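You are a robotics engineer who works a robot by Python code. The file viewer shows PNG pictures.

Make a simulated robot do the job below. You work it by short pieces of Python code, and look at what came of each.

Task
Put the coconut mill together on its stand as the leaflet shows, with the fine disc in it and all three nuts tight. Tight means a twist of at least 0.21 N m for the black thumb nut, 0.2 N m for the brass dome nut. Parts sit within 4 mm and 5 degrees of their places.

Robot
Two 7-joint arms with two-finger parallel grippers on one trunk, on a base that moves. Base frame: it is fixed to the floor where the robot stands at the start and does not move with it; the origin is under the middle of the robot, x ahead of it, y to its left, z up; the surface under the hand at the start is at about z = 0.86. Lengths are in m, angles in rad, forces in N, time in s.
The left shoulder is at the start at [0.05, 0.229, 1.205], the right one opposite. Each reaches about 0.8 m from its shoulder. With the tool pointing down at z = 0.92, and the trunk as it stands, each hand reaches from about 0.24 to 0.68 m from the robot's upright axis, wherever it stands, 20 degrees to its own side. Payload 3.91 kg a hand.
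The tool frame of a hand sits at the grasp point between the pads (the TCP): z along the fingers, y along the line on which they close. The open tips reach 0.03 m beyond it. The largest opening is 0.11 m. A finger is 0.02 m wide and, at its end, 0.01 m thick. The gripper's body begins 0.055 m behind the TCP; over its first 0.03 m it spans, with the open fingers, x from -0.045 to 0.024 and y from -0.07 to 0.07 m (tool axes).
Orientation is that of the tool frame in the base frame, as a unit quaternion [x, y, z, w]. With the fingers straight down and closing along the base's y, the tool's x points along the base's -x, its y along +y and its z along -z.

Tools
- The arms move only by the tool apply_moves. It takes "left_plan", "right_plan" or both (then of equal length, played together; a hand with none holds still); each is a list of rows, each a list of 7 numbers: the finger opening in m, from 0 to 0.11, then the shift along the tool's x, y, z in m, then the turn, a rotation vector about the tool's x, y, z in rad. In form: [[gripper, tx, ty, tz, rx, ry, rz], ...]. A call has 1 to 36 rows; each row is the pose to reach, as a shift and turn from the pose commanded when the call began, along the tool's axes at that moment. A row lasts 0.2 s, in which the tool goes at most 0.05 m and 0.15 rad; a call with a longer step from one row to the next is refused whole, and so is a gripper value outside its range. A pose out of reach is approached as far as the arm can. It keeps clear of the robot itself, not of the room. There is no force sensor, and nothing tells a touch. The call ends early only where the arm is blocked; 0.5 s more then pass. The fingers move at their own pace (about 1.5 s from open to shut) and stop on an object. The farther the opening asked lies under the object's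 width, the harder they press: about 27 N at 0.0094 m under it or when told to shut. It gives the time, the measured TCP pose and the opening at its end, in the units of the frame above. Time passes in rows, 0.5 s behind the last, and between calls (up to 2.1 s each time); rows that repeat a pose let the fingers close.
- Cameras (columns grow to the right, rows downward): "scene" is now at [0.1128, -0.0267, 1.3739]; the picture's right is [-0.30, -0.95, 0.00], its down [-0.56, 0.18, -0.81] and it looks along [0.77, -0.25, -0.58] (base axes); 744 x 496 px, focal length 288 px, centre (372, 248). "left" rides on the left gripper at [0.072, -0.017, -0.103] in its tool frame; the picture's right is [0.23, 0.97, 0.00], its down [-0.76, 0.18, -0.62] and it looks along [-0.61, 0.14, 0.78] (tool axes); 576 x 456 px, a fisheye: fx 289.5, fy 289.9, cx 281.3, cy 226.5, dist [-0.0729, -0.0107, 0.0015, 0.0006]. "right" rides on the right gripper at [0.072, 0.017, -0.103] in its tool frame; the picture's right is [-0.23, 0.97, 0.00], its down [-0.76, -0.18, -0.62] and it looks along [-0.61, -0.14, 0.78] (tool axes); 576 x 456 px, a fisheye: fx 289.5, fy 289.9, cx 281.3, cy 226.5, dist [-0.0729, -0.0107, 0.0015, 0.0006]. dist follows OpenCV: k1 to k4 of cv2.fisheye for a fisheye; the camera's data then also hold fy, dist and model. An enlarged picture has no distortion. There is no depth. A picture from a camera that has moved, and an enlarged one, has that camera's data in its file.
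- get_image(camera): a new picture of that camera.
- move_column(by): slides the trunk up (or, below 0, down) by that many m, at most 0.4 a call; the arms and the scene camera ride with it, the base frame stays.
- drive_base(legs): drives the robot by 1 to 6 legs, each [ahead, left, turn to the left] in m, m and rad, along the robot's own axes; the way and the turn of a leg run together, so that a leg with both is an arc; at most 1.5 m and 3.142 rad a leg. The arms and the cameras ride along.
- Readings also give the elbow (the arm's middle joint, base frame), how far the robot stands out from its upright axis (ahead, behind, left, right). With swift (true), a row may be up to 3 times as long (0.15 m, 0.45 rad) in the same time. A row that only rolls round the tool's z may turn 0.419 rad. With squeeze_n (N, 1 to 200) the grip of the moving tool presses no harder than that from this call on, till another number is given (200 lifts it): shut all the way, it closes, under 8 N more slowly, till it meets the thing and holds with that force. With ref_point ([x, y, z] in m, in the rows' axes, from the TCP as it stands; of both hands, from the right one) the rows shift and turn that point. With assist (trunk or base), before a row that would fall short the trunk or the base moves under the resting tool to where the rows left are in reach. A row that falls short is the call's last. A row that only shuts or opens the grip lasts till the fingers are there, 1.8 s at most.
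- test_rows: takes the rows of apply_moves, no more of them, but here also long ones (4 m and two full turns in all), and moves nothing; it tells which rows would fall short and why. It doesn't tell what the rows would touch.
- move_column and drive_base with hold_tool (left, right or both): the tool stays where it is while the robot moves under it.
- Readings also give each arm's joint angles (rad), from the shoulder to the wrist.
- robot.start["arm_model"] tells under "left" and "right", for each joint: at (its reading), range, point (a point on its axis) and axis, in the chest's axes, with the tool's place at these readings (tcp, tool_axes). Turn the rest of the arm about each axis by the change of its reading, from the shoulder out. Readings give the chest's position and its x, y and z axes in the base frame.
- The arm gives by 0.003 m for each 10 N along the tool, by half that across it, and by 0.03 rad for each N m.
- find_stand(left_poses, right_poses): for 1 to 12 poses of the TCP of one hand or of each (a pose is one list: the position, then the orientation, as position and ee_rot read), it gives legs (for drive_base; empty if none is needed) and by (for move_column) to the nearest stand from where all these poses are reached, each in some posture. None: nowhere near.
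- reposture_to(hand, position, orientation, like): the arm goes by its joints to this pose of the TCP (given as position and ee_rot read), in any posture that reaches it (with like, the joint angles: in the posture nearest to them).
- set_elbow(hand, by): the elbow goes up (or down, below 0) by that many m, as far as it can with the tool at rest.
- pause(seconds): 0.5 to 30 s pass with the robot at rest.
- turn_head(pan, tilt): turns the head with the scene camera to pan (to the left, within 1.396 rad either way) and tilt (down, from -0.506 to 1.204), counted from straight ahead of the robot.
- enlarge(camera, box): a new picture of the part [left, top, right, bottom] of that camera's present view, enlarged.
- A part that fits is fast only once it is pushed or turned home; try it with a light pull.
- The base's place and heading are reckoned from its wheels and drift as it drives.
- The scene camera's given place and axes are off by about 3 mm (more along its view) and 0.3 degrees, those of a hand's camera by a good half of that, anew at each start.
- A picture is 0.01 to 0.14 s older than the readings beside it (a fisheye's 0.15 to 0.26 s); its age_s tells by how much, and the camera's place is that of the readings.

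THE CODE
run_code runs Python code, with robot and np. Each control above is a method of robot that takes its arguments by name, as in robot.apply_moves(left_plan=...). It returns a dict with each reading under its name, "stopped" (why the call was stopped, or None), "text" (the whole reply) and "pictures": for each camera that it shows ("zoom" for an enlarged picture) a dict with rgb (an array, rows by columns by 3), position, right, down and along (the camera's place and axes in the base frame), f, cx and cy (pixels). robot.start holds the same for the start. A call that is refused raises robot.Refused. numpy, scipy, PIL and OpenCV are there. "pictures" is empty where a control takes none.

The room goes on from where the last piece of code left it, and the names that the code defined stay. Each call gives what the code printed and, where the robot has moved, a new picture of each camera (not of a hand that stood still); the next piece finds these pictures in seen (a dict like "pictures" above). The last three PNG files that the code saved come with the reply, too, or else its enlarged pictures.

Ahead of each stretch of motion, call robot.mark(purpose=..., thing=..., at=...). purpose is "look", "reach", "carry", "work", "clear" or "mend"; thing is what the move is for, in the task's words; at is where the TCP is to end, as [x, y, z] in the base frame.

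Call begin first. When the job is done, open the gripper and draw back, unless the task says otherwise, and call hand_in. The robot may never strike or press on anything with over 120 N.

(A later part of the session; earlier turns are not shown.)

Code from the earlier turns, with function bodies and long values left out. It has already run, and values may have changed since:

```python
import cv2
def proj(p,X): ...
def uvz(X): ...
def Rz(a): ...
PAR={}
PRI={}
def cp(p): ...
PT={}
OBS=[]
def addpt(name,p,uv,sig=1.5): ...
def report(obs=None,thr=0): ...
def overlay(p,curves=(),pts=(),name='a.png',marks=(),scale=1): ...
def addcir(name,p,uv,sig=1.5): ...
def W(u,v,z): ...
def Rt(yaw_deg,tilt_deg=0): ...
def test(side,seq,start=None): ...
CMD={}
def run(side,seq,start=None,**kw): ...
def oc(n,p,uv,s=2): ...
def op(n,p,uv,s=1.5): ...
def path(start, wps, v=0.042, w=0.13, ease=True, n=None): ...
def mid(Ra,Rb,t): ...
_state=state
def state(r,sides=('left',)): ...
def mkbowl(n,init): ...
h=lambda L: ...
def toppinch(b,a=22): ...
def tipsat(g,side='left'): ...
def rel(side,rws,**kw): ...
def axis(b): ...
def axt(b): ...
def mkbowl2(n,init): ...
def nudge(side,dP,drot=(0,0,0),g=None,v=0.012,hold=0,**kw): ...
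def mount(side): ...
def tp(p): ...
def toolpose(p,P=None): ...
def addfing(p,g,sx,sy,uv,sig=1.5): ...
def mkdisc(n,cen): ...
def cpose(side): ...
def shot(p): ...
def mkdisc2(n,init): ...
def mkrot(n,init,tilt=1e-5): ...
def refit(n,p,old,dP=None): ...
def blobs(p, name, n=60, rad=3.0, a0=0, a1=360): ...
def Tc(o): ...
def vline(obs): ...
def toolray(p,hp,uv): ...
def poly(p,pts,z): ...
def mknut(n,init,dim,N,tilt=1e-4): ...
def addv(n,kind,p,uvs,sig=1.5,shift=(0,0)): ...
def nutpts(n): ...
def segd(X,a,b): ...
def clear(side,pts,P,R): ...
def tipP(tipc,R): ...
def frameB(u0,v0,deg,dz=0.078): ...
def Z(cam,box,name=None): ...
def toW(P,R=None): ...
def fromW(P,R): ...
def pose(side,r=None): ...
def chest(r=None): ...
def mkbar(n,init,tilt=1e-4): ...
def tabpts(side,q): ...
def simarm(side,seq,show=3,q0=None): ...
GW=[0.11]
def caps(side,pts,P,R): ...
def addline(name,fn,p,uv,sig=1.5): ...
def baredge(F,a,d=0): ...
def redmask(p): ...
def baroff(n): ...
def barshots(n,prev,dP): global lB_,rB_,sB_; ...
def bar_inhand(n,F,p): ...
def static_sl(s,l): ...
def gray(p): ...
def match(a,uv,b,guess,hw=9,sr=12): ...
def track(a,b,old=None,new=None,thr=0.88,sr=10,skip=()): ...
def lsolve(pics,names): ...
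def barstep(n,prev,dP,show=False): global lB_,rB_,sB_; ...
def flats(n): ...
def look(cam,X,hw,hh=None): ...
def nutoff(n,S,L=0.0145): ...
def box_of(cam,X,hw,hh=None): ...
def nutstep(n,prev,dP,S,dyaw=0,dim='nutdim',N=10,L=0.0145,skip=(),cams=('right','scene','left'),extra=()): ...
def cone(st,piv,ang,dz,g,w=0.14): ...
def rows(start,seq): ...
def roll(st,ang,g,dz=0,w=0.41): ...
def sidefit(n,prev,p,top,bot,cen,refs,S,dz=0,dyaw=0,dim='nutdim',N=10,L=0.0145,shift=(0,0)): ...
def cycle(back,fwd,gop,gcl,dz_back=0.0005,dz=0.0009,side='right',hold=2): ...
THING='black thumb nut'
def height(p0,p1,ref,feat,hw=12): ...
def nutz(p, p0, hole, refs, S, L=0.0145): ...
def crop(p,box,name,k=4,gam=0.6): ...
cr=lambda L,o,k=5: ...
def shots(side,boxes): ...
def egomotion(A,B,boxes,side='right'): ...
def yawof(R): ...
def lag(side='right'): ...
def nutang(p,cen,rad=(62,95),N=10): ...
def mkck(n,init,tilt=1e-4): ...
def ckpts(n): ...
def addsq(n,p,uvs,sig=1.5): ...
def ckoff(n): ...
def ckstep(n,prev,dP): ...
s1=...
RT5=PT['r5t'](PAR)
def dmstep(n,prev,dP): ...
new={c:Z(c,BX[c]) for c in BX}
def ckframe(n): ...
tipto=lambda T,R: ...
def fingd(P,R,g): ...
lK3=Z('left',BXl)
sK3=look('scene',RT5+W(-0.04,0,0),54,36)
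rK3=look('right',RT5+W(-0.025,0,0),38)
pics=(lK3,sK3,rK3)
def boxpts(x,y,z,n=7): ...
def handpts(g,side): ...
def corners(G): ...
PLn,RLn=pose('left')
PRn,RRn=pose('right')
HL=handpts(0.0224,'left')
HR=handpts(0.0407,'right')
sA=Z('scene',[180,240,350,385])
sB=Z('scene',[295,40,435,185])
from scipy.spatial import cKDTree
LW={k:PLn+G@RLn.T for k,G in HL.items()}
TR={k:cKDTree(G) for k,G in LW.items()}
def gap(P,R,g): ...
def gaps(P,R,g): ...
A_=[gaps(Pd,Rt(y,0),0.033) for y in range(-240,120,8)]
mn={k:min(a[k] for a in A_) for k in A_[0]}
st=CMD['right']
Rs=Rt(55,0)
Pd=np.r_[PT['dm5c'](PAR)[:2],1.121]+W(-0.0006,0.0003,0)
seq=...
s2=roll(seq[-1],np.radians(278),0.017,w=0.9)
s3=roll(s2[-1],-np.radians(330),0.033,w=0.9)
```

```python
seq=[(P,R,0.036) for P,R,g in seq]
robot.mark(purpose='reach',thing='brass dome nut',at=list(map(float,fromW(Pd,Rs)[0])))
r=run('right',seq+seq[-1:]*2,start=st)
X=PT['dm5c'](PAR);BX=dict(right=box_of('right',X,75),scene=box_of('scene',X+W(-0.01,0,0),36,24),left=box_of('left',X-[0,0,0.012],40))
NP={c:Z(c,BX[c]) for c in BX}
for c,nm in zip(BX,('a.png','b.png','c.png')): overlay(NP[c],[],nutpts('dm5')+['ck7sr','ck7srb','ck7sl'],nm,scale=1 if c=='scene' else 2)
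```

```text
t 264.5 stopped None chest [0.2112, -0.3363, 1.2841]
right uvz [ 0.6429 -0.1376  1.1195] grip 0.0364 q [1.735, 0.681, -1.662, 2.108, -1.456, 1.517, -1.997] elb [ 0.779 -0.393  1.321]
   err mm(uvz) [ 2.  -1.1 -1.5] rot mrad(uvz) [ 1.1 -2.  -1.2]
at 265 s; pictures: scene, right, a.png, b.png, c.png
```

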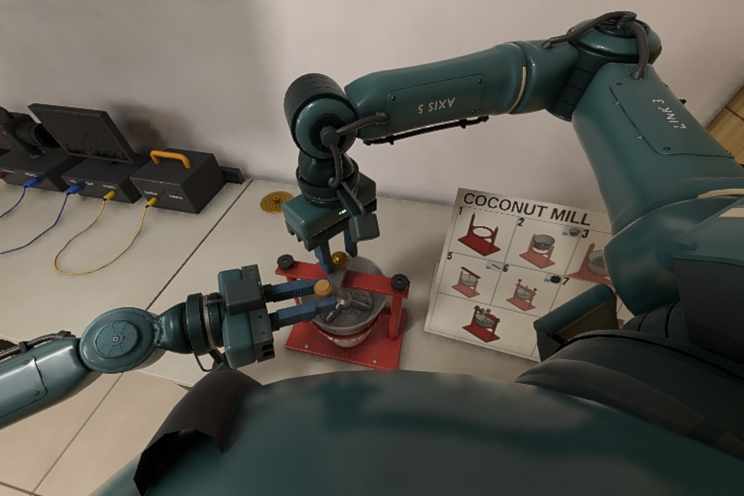

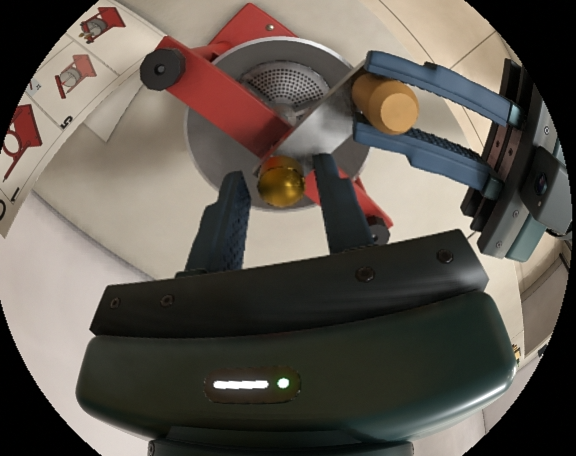

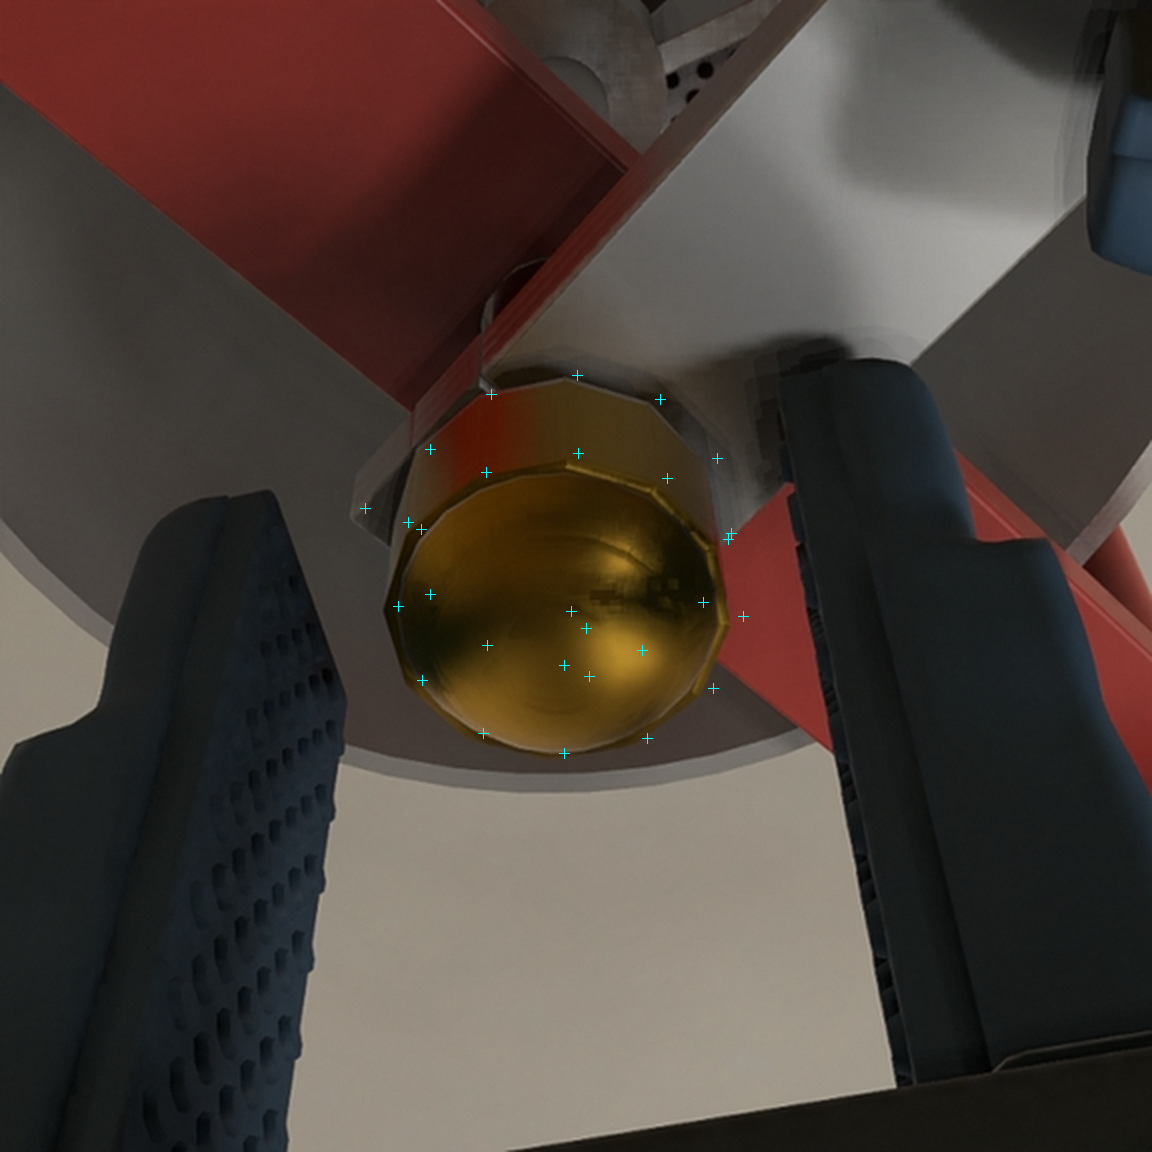

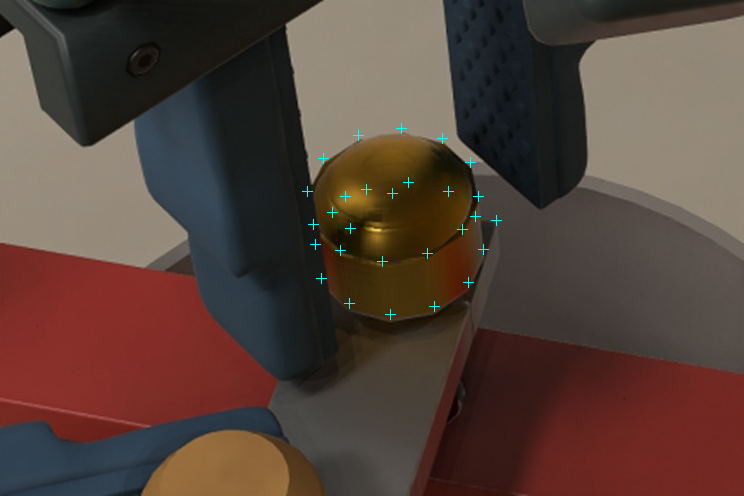

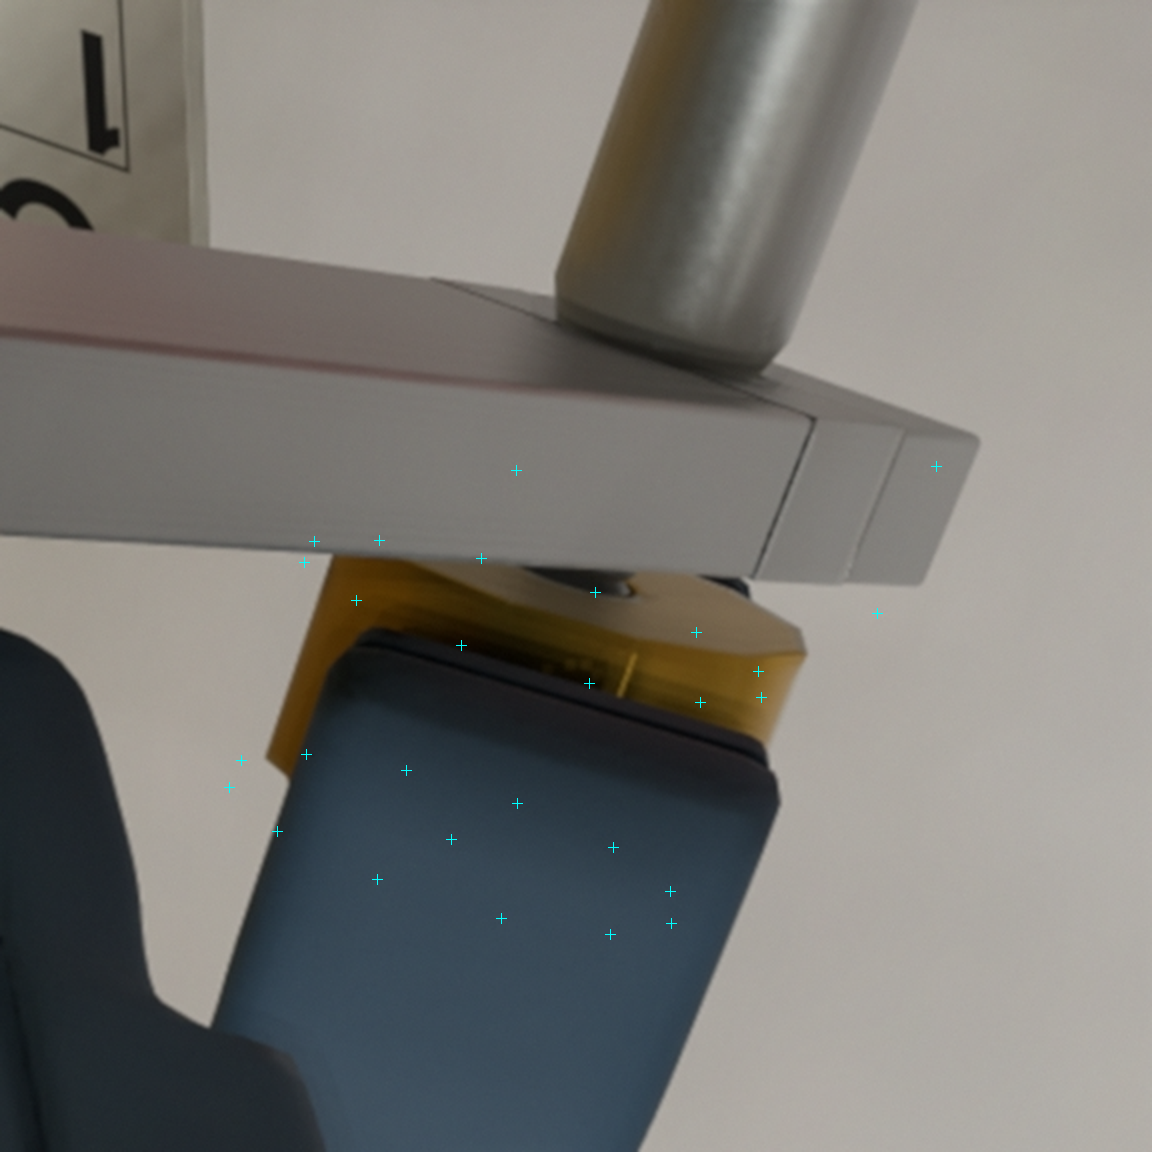

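```python
rH=NP['right'];mknut('dm6',PAR['dm5'].copy(),'domedim',12,0.01);PRI['dm6'][1][2]=0.0005
addv('dm6','t',rH,h([(567,462),(654,486),(714,548),(729,625),(699,696),(633,745),(550,757),(469,740),(407,686),(384,611)]),shift=(-7,4));addv('dm6','b',rH,h([(566,378),(648,402),(484,398)]),shift=(-6,2))
lsolve((rH,),['dm6']);report([o for o in OBS if o[2] is rH],1.8);Pt,Rt_=toolpose(rH);o_=Rt_.T@(PT['dm6c'](PAR)-Pt);print('dome top in tool',o_,uvz(Rt_@o_),flats('dm6'))
st=CMD['right'];cor_=Rt_@np.r_[o_[0],o_[1]-0.0003,0]*0.5;cor_[2]=0
Pa=st[0]+cor_;Pb=Pa+[0,0,-0.0012]
s1=[(Pa,st[1],0.036)]*(np.linalg.norm(cor_)>0.0004)+[(Pa,st[1],0.017),(Pb,st[1],0.017)];s2=roll(s1[-1],np.radians(278),0.017,0.0008,w=0.36)
THING='brass dome nut';robot.mark(purpose='work',thing=THING,at=list(map(float,fromW(Pb,st[1])[0])))
r=run('right',s1+s2+s2[-1:]*2,start=st);print('lag',lag());_state(r,('left',))
new={c:Z(c,BX[c]) for c in BX}
for c,nm in zip(BX,('a.png','b.png','c.png')): overlay(new[c],[],[],nm,scale=2 if c=='left' else 1)
```

```text
dome top in tool [0.0005 0.0008 0.0196] [-0.0009  0.0001 -0.0196] [ 24.3  54.3  84.3 114.3 144.3 174.3]
Traceback (most recent call last):
  File "code179", line 6, in <module>
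    s1=[(Pa,st[1],0.036)]*(np.linalg.norm(cor_)>0.0004)+[(Pa,st[1],0.017),(Pb,st[1],0.017)];s2=roll(s1[-1],np.radians(278),0.017,0.0008,w=0.36)
       ~~~~~~~~~~~~~~~~~~^^~~~~~~~~~~~~~~~~~~~~~~~~~~~~
TypeError: can't multiply sequence by non-int of type 'numpy.bool'
at 265 s; pictures: none, as the robot has not moved
```

```python
st=CMD['right'];Pa=st[0];Pb=Pa+W(-0.0002,0,-0.0012)
s1=[(Pa,st[1],0.017),(Pb,st[1],0.017)];s2=roll(s1[-1],np.radians(278),0.017,0.0008,w=0.36)
THING='brass dome nut';robot.mark(purpose='work',thing=THING,at=list(map(float,fromW(Pb,st[1])[0])))
r=run('right',s1+s2+s2[-1:]*2,start=st);print('lag',lag());_state(r,('left',))
new={c:Z(c,BX[c]) for c in BX}
for c,nm in zip(BX,('a.png','b.png','c.png')): overlay(new[c],[],[],nm,scale=2 if c=='left' else 1)
```

```text
t 268.9 stopped None chest [0.2114, -0.3369, 1.281]
right uvz [ 0.6419 -0.138   1.119 ] grip 0.0222 q [1.944, 0.646, -1.888, 2.11, -1.358, 1.347, 2.833] elb [ 0.767 -0.393  1.369]
   err mm(uvz) [ 1.2 -1.6  0. ] rot mrad(uvz) [ 3.1  0.5 -3.9]
lag -0.003908266408241308
t 268.9 stopped None chest [0.2114, -0.3369, 1.281]
left uvz [ 0.5639 -0.1198  1.1037] grip 0.0224 q [1.145, 0.749, -1.607, 2.155, 2.178, -0.234, -1.079] elb [0.215 0.224 1.181]
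   err mm(uvz) [ 0.2  0.8 -1.9] rot mrad(uvz) [-2.2 -1.4  4.6]
at 269 s; pictures: scene, right, a.png, b.png, c.png
```

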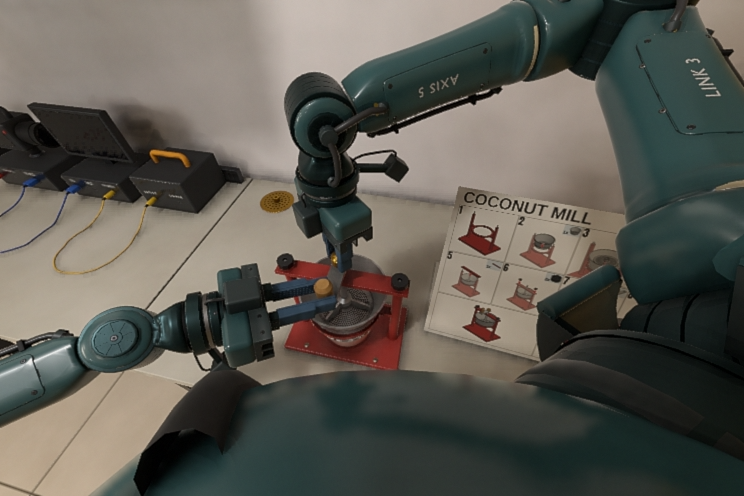

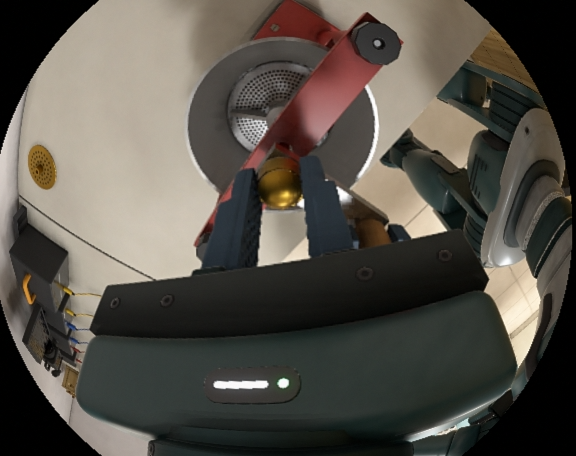

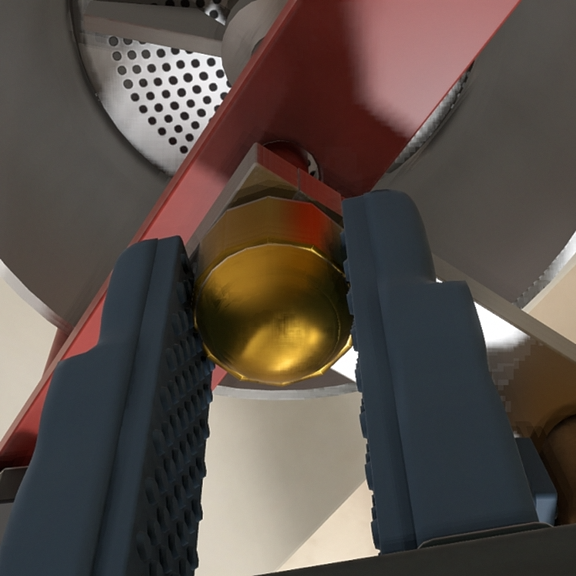

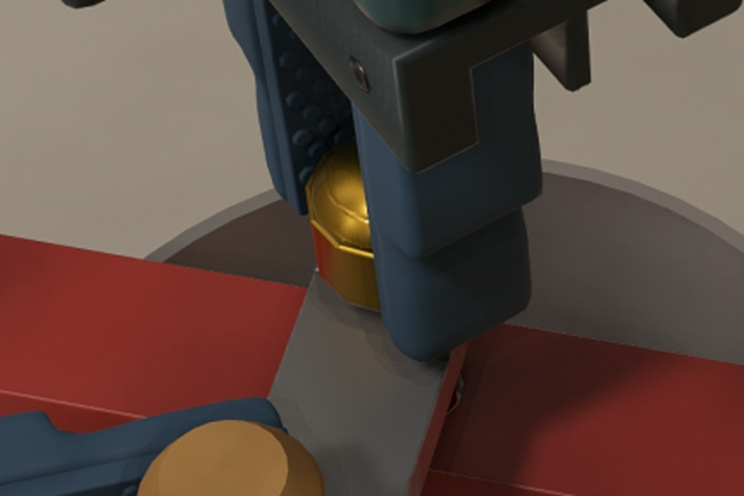

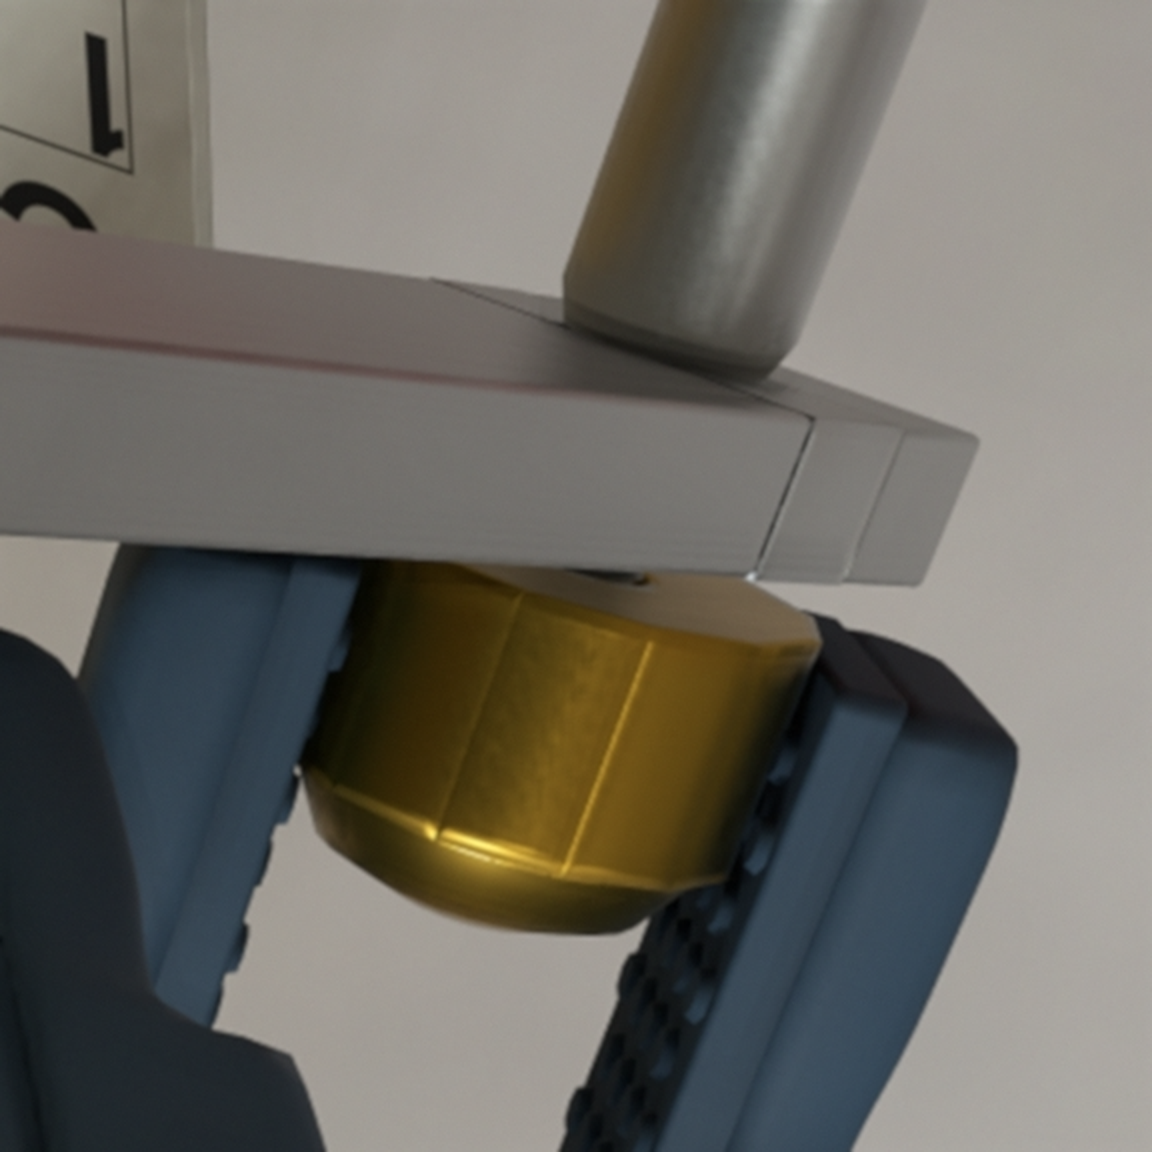

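```python
D0=new['left']
def domeh(p):
    m,s=match(D0,h((945,510)),p,h((945,510)),hw=40,sr=14);sh=m-h((945,510))
    q=cp(p);a=proj(q,RT5+[0,0,0.012]);d_=proj(q,RT5+[0,0,0.013])-a;sc=np.linalg.norm(d_);d_/=sc
    t_=np.arange(-90,40,0.25);o=h((505,925))+sh;rgb=p['rgb'].astype(np.float32);b=cv2.GaussianBlur(rgb[...,2]/(rgb.sum(2)+1),(0,0),1.2)
    pr=np.mean([cv2.remap(b,(o[0]+k*d_[1]+t_*d_[0]).astype(np.float32)[None],(o[1]-k*d_[0]+t_*d_[1]).astype(np.float32)[None],cv2.INTER_LINEAR)[0] for k in(-4,0,4)],0)
    bg=pr[-20:].mean();i=np.where(pr<bg-0.06)[0].max();return round(t_[i]/sc,2),sh.round(1)
hp=domeh(D0)[0];print(hp)
for k in range(3):
    r=cycle(330,330,0.033,0.017,dz_back=0.0003 if k else 0.0012,dz=0.0009)
    new={c:Z(c,BX[c]) for c in BX};z_=domeh(new['left']);print('height',z_,'lag',round(lag(),4))
    if r['stopped'] or z_[0]>hp-0.55 or lag()>0.005: break
    hp=z_[0]
for c,nm in zip(BX,('a.png','b.png','c.png')): overlay(new[c],[],[],nm,scale=2 if c=='left' else 1)
```

```text
0.14
t 277.6 stopped None chest [0.2115, -0.3364, 1.2793]
right uvz [ 0.6409 -0.1377  1.1174] grip 0.0239 q [1.941, 0.644, -1.883, 2.108, -1.356, 1.358, 2.829] elb [ 0.768 -0.391  1.366]
   err mm(uvz) [ 0.2 -1.2 -1.9] rot mrad(uvz) [-2.3 -1.   0.4]
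height (np.float64(-0.73), array([-0.1, -0.1])) lag 0.0004
t 286.5 stopped None chest [0.2117, -0.3362, 1.2807]
right uvz [ 0.6404 -0.1372  1.1173] grip 0.0239 q [1.932, 0.646, -1.88, 2.11, -1.367, 1.354, 2.836] elb [ 0.768 -0.392  1.367]
   err mm(uvz) [-0.3 -0.7 -1.4] rot mrad(uvz) [ 2.6 -1.8 -2.4]
height (np.float64(-1.71), array([ 0. , -0.4])) lag -0.0024
t 294.9 stopped None chest [0.211, -0.3364, 1.2792]
right uvz [ 0.6419 -0.1372  1.1161] grip 0.0231 q [1.932, 0.646, -1.878, 2.108, -1.363, 1.358, 2.834] elb [ 0.767 -0.39   1.365]
   err mm(uvz) [ 1.3 -0.8 -2. ] rot mrad(uvz) [-0.3 -0.6 -2. ]
height (np.float64(-2.47), array([ 1.1, -2. ])) lag -0.002
at 295 s; pictures: scene, a.png, b.png, c.png
```

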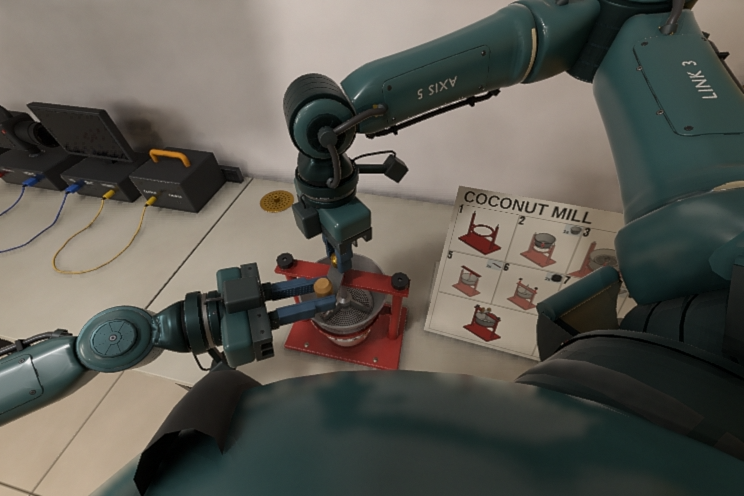

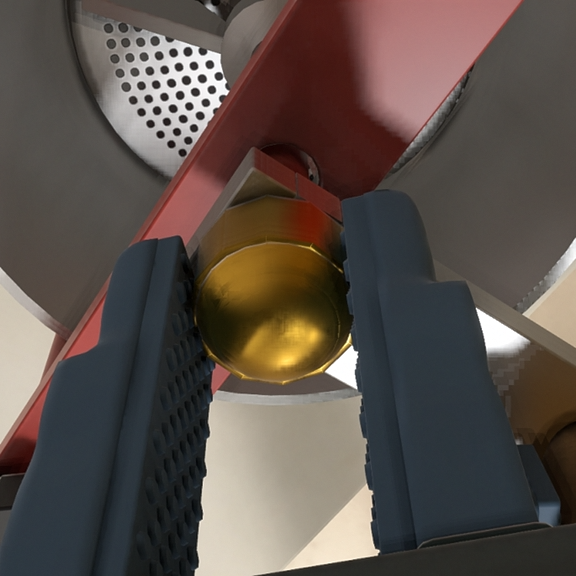

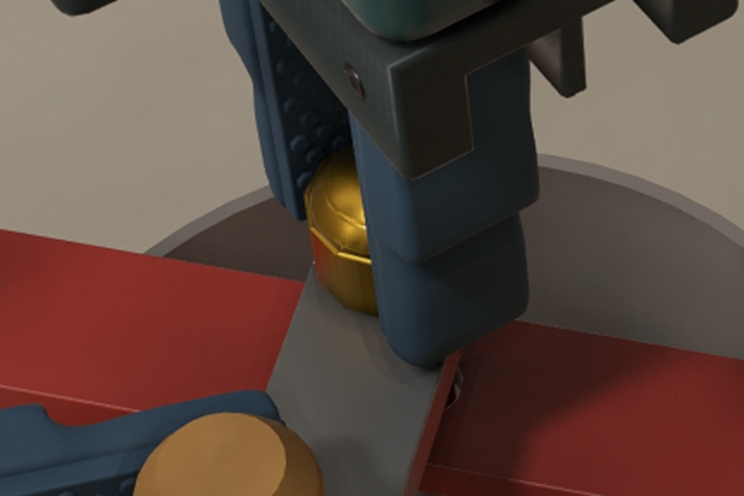

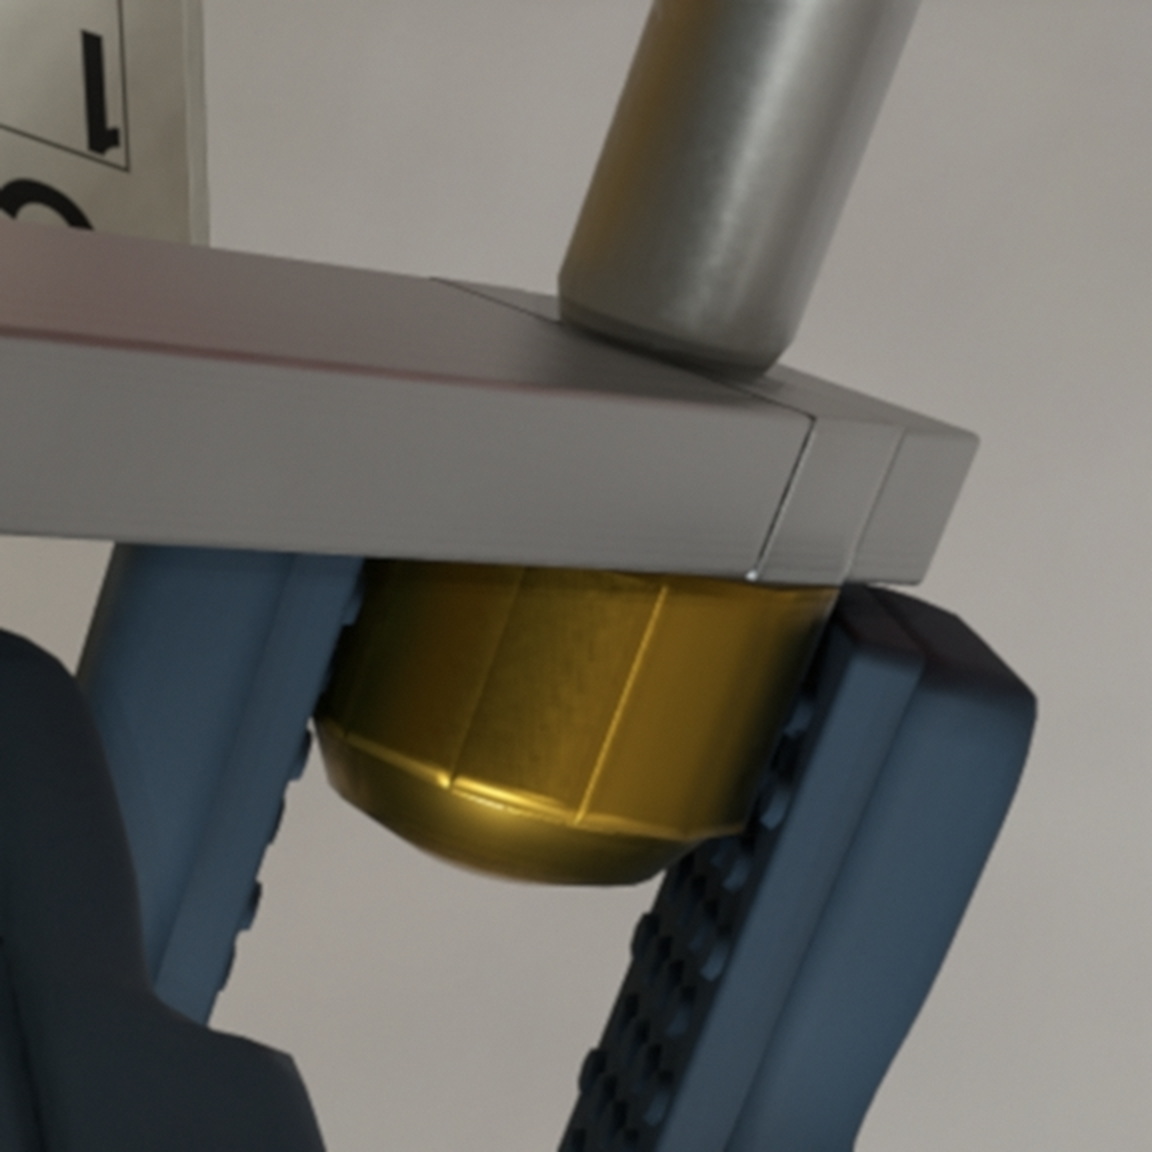

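```python
pL=new['left'];q=cp(pL)
off=np.mean([h((920,584))-proj(q,PT['ck7sr'](PAR)),h((979,436))-proj(q,PT['ck7srb'](PAR))],0)
c7,M7=ckframe('ck7');best=[]
for az in np.arange(100,170,1.):
    for gp in np.arange(-0.001,0.004,0.00005):
        X=np.r_[RT5[:2],c7[2]]+W(0.0124*np.cos(np.radians(az)),0.0124*np.sin(np.radians(az)),gp);X[2]+=-(M7[:2,2]@(X-c7)[:2])
        e=np.r_[proj(q,X)+off-h((667,587)),proj(q,X+[0,0,0.0125])+off-h((577,826))];best.append((np.linalg.norm(e),az,gp*1000))
print(min(best))
Pt,Rt_=pose('right');print('fingertips over crank mm',(Pt[2]-0.03-c7[2])*1000)
```

```text
(np.float64(0.619658305925163), np.float64(125.0), np.float64(1.5000000000000013))
fingertips over crank mm 2.9294493962219725
at 295 s; pictures: none, as the robot has not moved
```

```python
st=CMD['right'];s=[(st[0],st[1],0.033)];s+=roll(s[-1],-np.radians(330),0.033,-0.0005,w=0.385)
s+=[s[-1],(s[-1][0],s[-1][1],0.015)];s+=roll(s[-1],np.radians(180),0.015,0.0004,w=0.34);s+=s[-1:]
robot.mark(purpose='work',thing=THING,at=list(map(float,fromW(*s[-1][:2])[0])))
r=run('right',s,start=st);tot=180;lg=lag();print(tot,'lag',round(lg,4))
while tot<330 and lg<0.004 and not r['stopped']:
    st=CMD['right'];s=roll(st,np.radians(50),0.015,0.0001,w=0.28)
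    r=run('right',s,start=st);tot+=50;lg=lag();print(tot,'lag',round(lg,4))
_state(r,('left',))
new={c:Z(c,BX[c]) for c in BX}
try: print('height',domeh(new['left']))
except Exception as e: print(e)
for c,nm in zip(BX,('a.png','b.png','c.png')): overlay(new[c],[],[],nm,scale=2 if c=='left' else 1)
```

```text
t 302.4 stopped None chest [0.2108, -0.3363, 1.2789]
right uvz [ 0.6408 -0.1372  1.1166] grip 0.023 q [1.805, 0.672, -1.735, 2.112, -1.426, 1.464, 0.234] elb [ 0.773 -0.391  1.337]
   err mm(uvz) [ 0.1 -0.8 -1.6] rot mrad(uvz) [-1.5 -5.1  1.3]
180 lag 0.0013
t 303.6 stopped None chest [0.2104, -0.3362, 1.2839]
right uvz [ 0.6415 -0.1369  1.1163] grip 0.023 q [1.819, 0.668, -1.765, 2.114, -1.428, 1.44, 1.105] elb [ 0.773 -0.392  1.341]
   err mm(uvz) [ 0.8 -0.4 -1.8] rot mrad(uvz) [-1.1 -5.1  2.2]
230 lag 0.0022
t 304.7 stopped None chest [0.2118, -0.3357, 1.2818]
right uvz [ 0.6412 -0.1371  1.1165] grip 0.023 q [1.873, 0.656, -1.819, 2.11, -1.396, 1.403, 1.963] elb [ 0.776 -0.39   1.352]
   err mm(uvz) [ 0.5 -0.7 -1.5] rot mrad(uvz) [-4.4 -3.4  8.5]
280 lag 0.0085
t 304.7 stopped None chest [0.2118, -0.3357, 1.2818]
left uvz [ 0.5646 -0.1205  1.1052] grip 0.0224 q [1.138, 0.749, -1.595, 2.15, 2.183, -0.248, -1.084] elb [0.217 0.222 1.18 ]
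   err mm(uvz) [ 0.8  0.  -0.5] rot mrad(uvz) [-2.2  2.1 -2.4]
height (np.float64(-4.16), array([ 1.5, -4.5]))
at 305 s; pictures: scene, right, a.png, b.png, c.png
```

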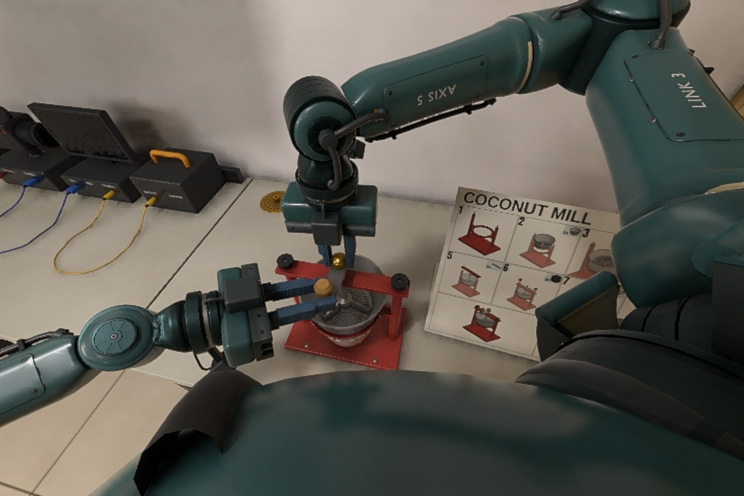

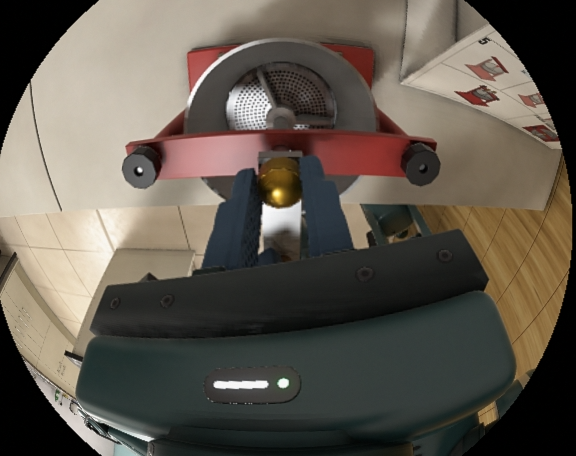

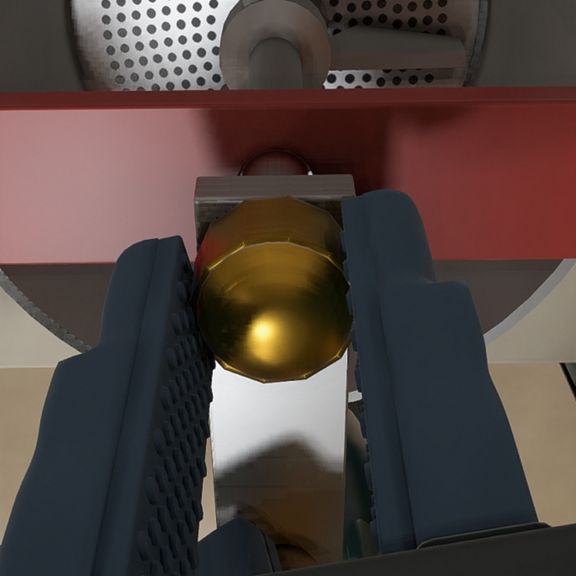

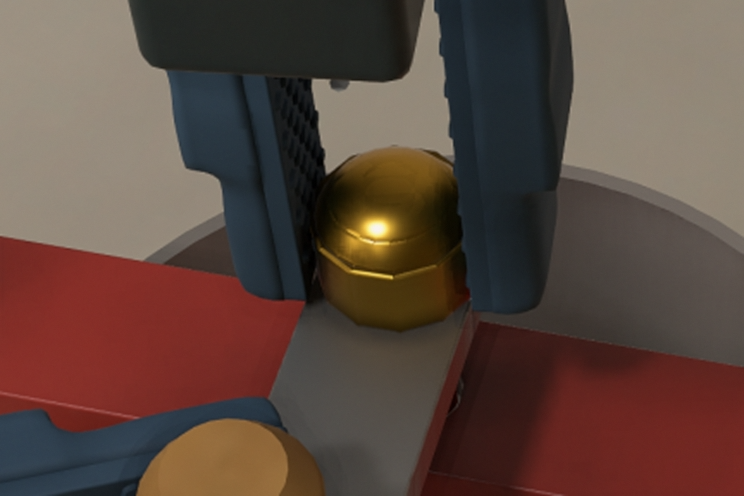

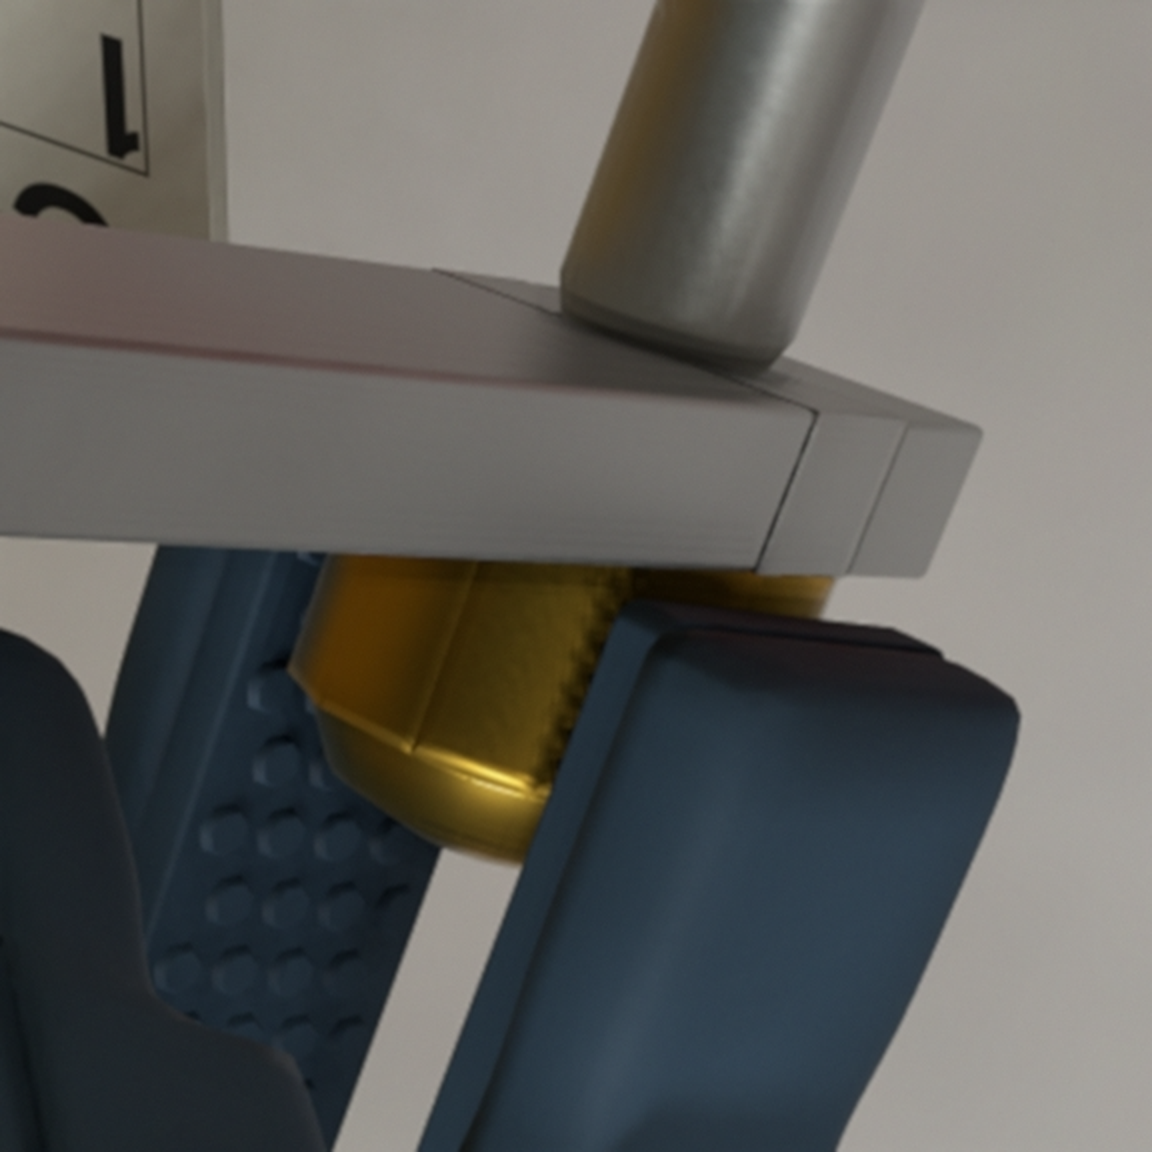

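```python
rD=look('right',PT['dm6c'](PAR)-[0,0,0.008],32);overlay(rD,[],[],'a.png',scale=2)
```

```text
at 305 s; pictures: a.png
```

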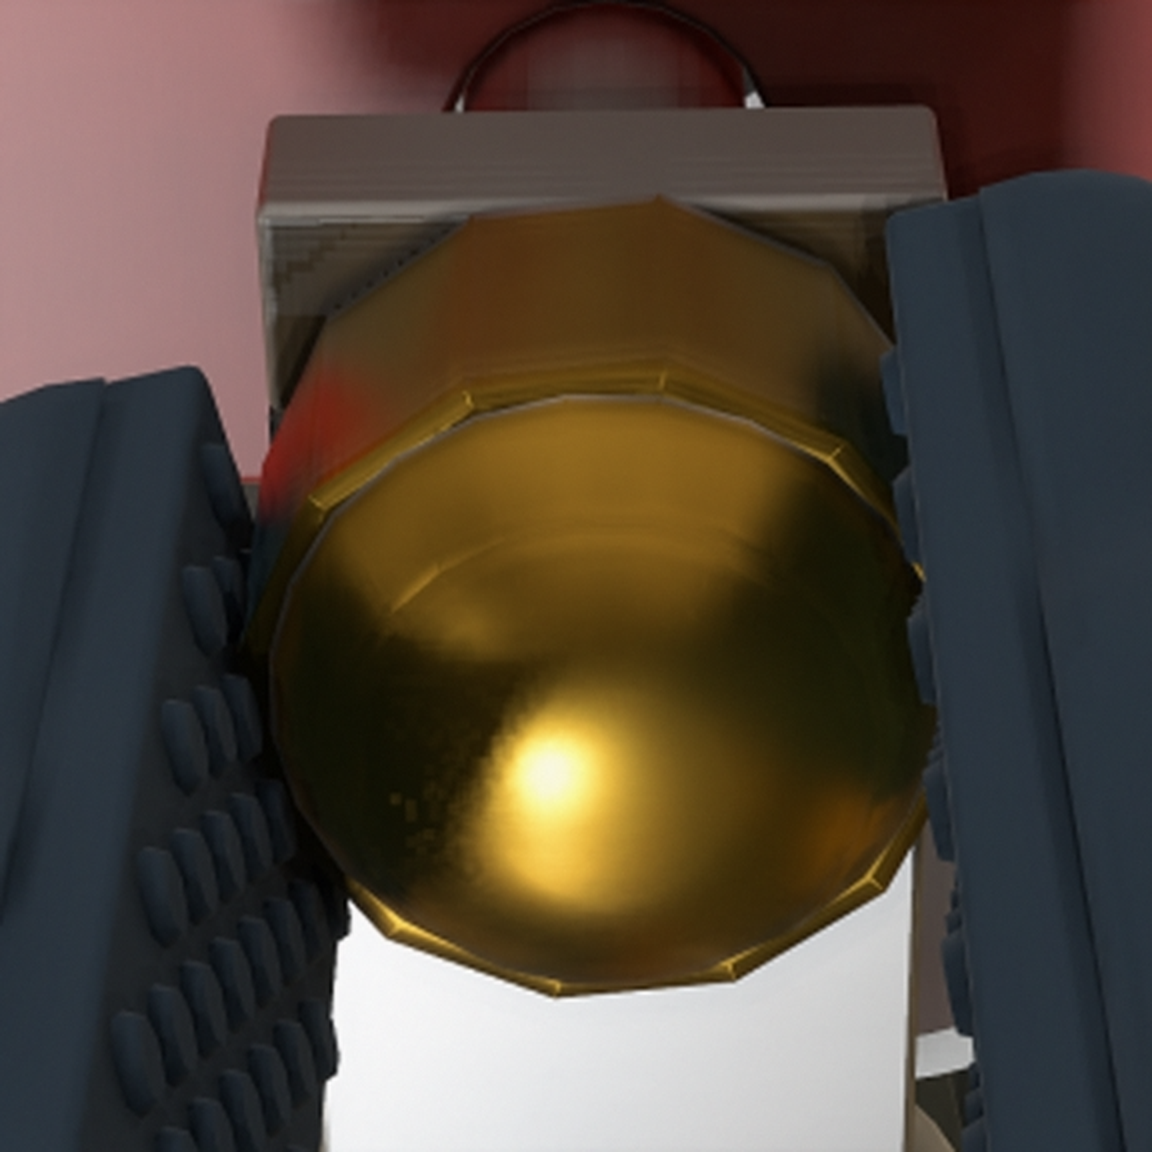

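```python
mknut('dm7',np.r_[RT5[:2],c7[2]+0.0125,0,0,PAR['dm6'][5]],'domedim',12,0.01);PRI['dm7'][1][:3]=0.001
tv=h([(463,388),(667,366),(843,443),(883,891),(736,981),(556,997),(386,935),(310,494)])
best=[]
for a in np.radians(np.arange(0,30,1.)):
    PAR['dm7'][5]=a;A=np.array([proj(cp(rD),PT['dm7t%d'%k](PAR)) for k in range(12)]);A+=h((595,690))-proj(cp(rD),PT['dm7c'](PAR))
    best.append((np.linalg.norm(A[None]-tv[:,None],axis=2).min(1).sum(),a))
PAR['dm7'][5]=min(best)[1];PRI['dm7'][0][5]=PAR['dm7'][5]
addv('dm7','t',rD,tv,2,shift=h((595,690))-proj(cp(rD),PT['dm7c'](PAR)));lsolve((rD,),['dm7']);report([o for o in OBS if o[2] is rD],3)
Pt,Rt_=toolpose(rD);print(flats('dm7'),'tool y az',yawof(Rt_),'flat minus pads',(flats('dm7')[0]-yawof(Rt_))%30,'top in tool',Rt_.T@(PT['dm7c'](PAR)-Pt))
```

```text
[  0.8  30.8  60.8  90.8 120.8 150.8] tool y az -82.52074606014484 flat minus pads 23.32074606014484 top in tool [-0.0005  0.0001  0.0203]
at 305 s; pictures: none, as the robot has not moved
```

```python
st=CMD['right'];s=[(st[0],st[1]@Rz(np.radians(a)),0.015) for a in(4,9,13,14,14,14)]
r=run('right',s,start=st);print('lag',lag());_state(r,('left',))
EB=[([180,35,260,95],0.865),([330,35,400,95],0.865),([225,60,335,130],0.96),([420,40,520,130],0.93),([115,135,175,195],1.06),([400,130,460,195],1.06)]
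A_=shots('right',EB);rD2=look('right',PT['dm7c'](PAR),32);overlay(rD2,[],[],'a.png')
robot.mark(purpose='clear',thing=THING,at=list(map(float,fromW(st[0]+[0,0,0.045],st[1])[0])))
r=rel('right',[[0.036,0,0,0,0,0,0]]*3);print('lag',lag());_state(r,('left',))
B_=shots('right',EB);x=egomotion(A_,B_,EB);print('twist N m',-x[5]/0.03)
rD3=look('right',PT['dm7c'](PAR),32);overlay(rD3,[],[],'b.png');lD3=Z('left',BX['left'],'c.png')
```

```text
t 305.9 stopped None chest [0.2117, -0.3356, 1.2818]
right uvz [ 0.6416 -0.138   1.1172] grip 0.0231 q [1.878, 0.661, -1.824, 2.114, -1.393, 1.396, 2.206] elb [ 0.776 -0.393  1.356]
   err mm(uvz) [ 0.9 -1.6 -0.8] rot mrad(uvz) [-0.4  1.2  5.9]
lag 0.0059063358487689115
t 305.9 stopped None chest [0.2117, -0.3356, 1.2818]
left uvz [ 0.5648 -0.1206  1.1052] grip 0.0224 q [1.141, 0.747, -1.6, 2.152, 2.18, -0.244, -1.08] elb [0.216 0.224 1.18 ]
   err mm(uvz) [ 1.  -0.1 -0.4] rot mrad(uvz) [ 0.1  1.2 -1.4]
t 306.9 stopped None chest [0.2117, -0.3355, 1.2818]
right uvz [ 0.6411 -0.1378  1.1165] grip 0.0364 q [1.878, 0.658, -1.824, 2.11, -1.393, 1.395, 2.215] elb [ 0.773 -0.392  1.354]
   err mm(uvz) [ 0.4 -1.3 -1.5] rot mrad(uvz) [-0.4  1.4 -2.4]
lag -0.0024280368832737837
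t 306.9 stopped None chest [0.2117, -0.3355, 1.2818]
left uvz [ 0.5645 -0.1199  1.1051] grip 0.0224 q [1.145, 0.747, -1.606, 2.154, 2.178, -0.237, -1.077] elb [0.216 0.224 1.18 ]
   err mm(uvz) [ 0.7  0.7 -0.6] rot mrad(uvz) [-2.8  0.1  4.3]
n 144 shift mm [-0.18  0.95  0.07] turn mrad [ 2.6   1.24 -9.8 ] sd [0.01 0.01 0.01 0.05 0.06 0.05] res 0.16
twist N m 0.3266208382625059
at 307 s; pictures: scene, right, a.png, b.png, c.png
```

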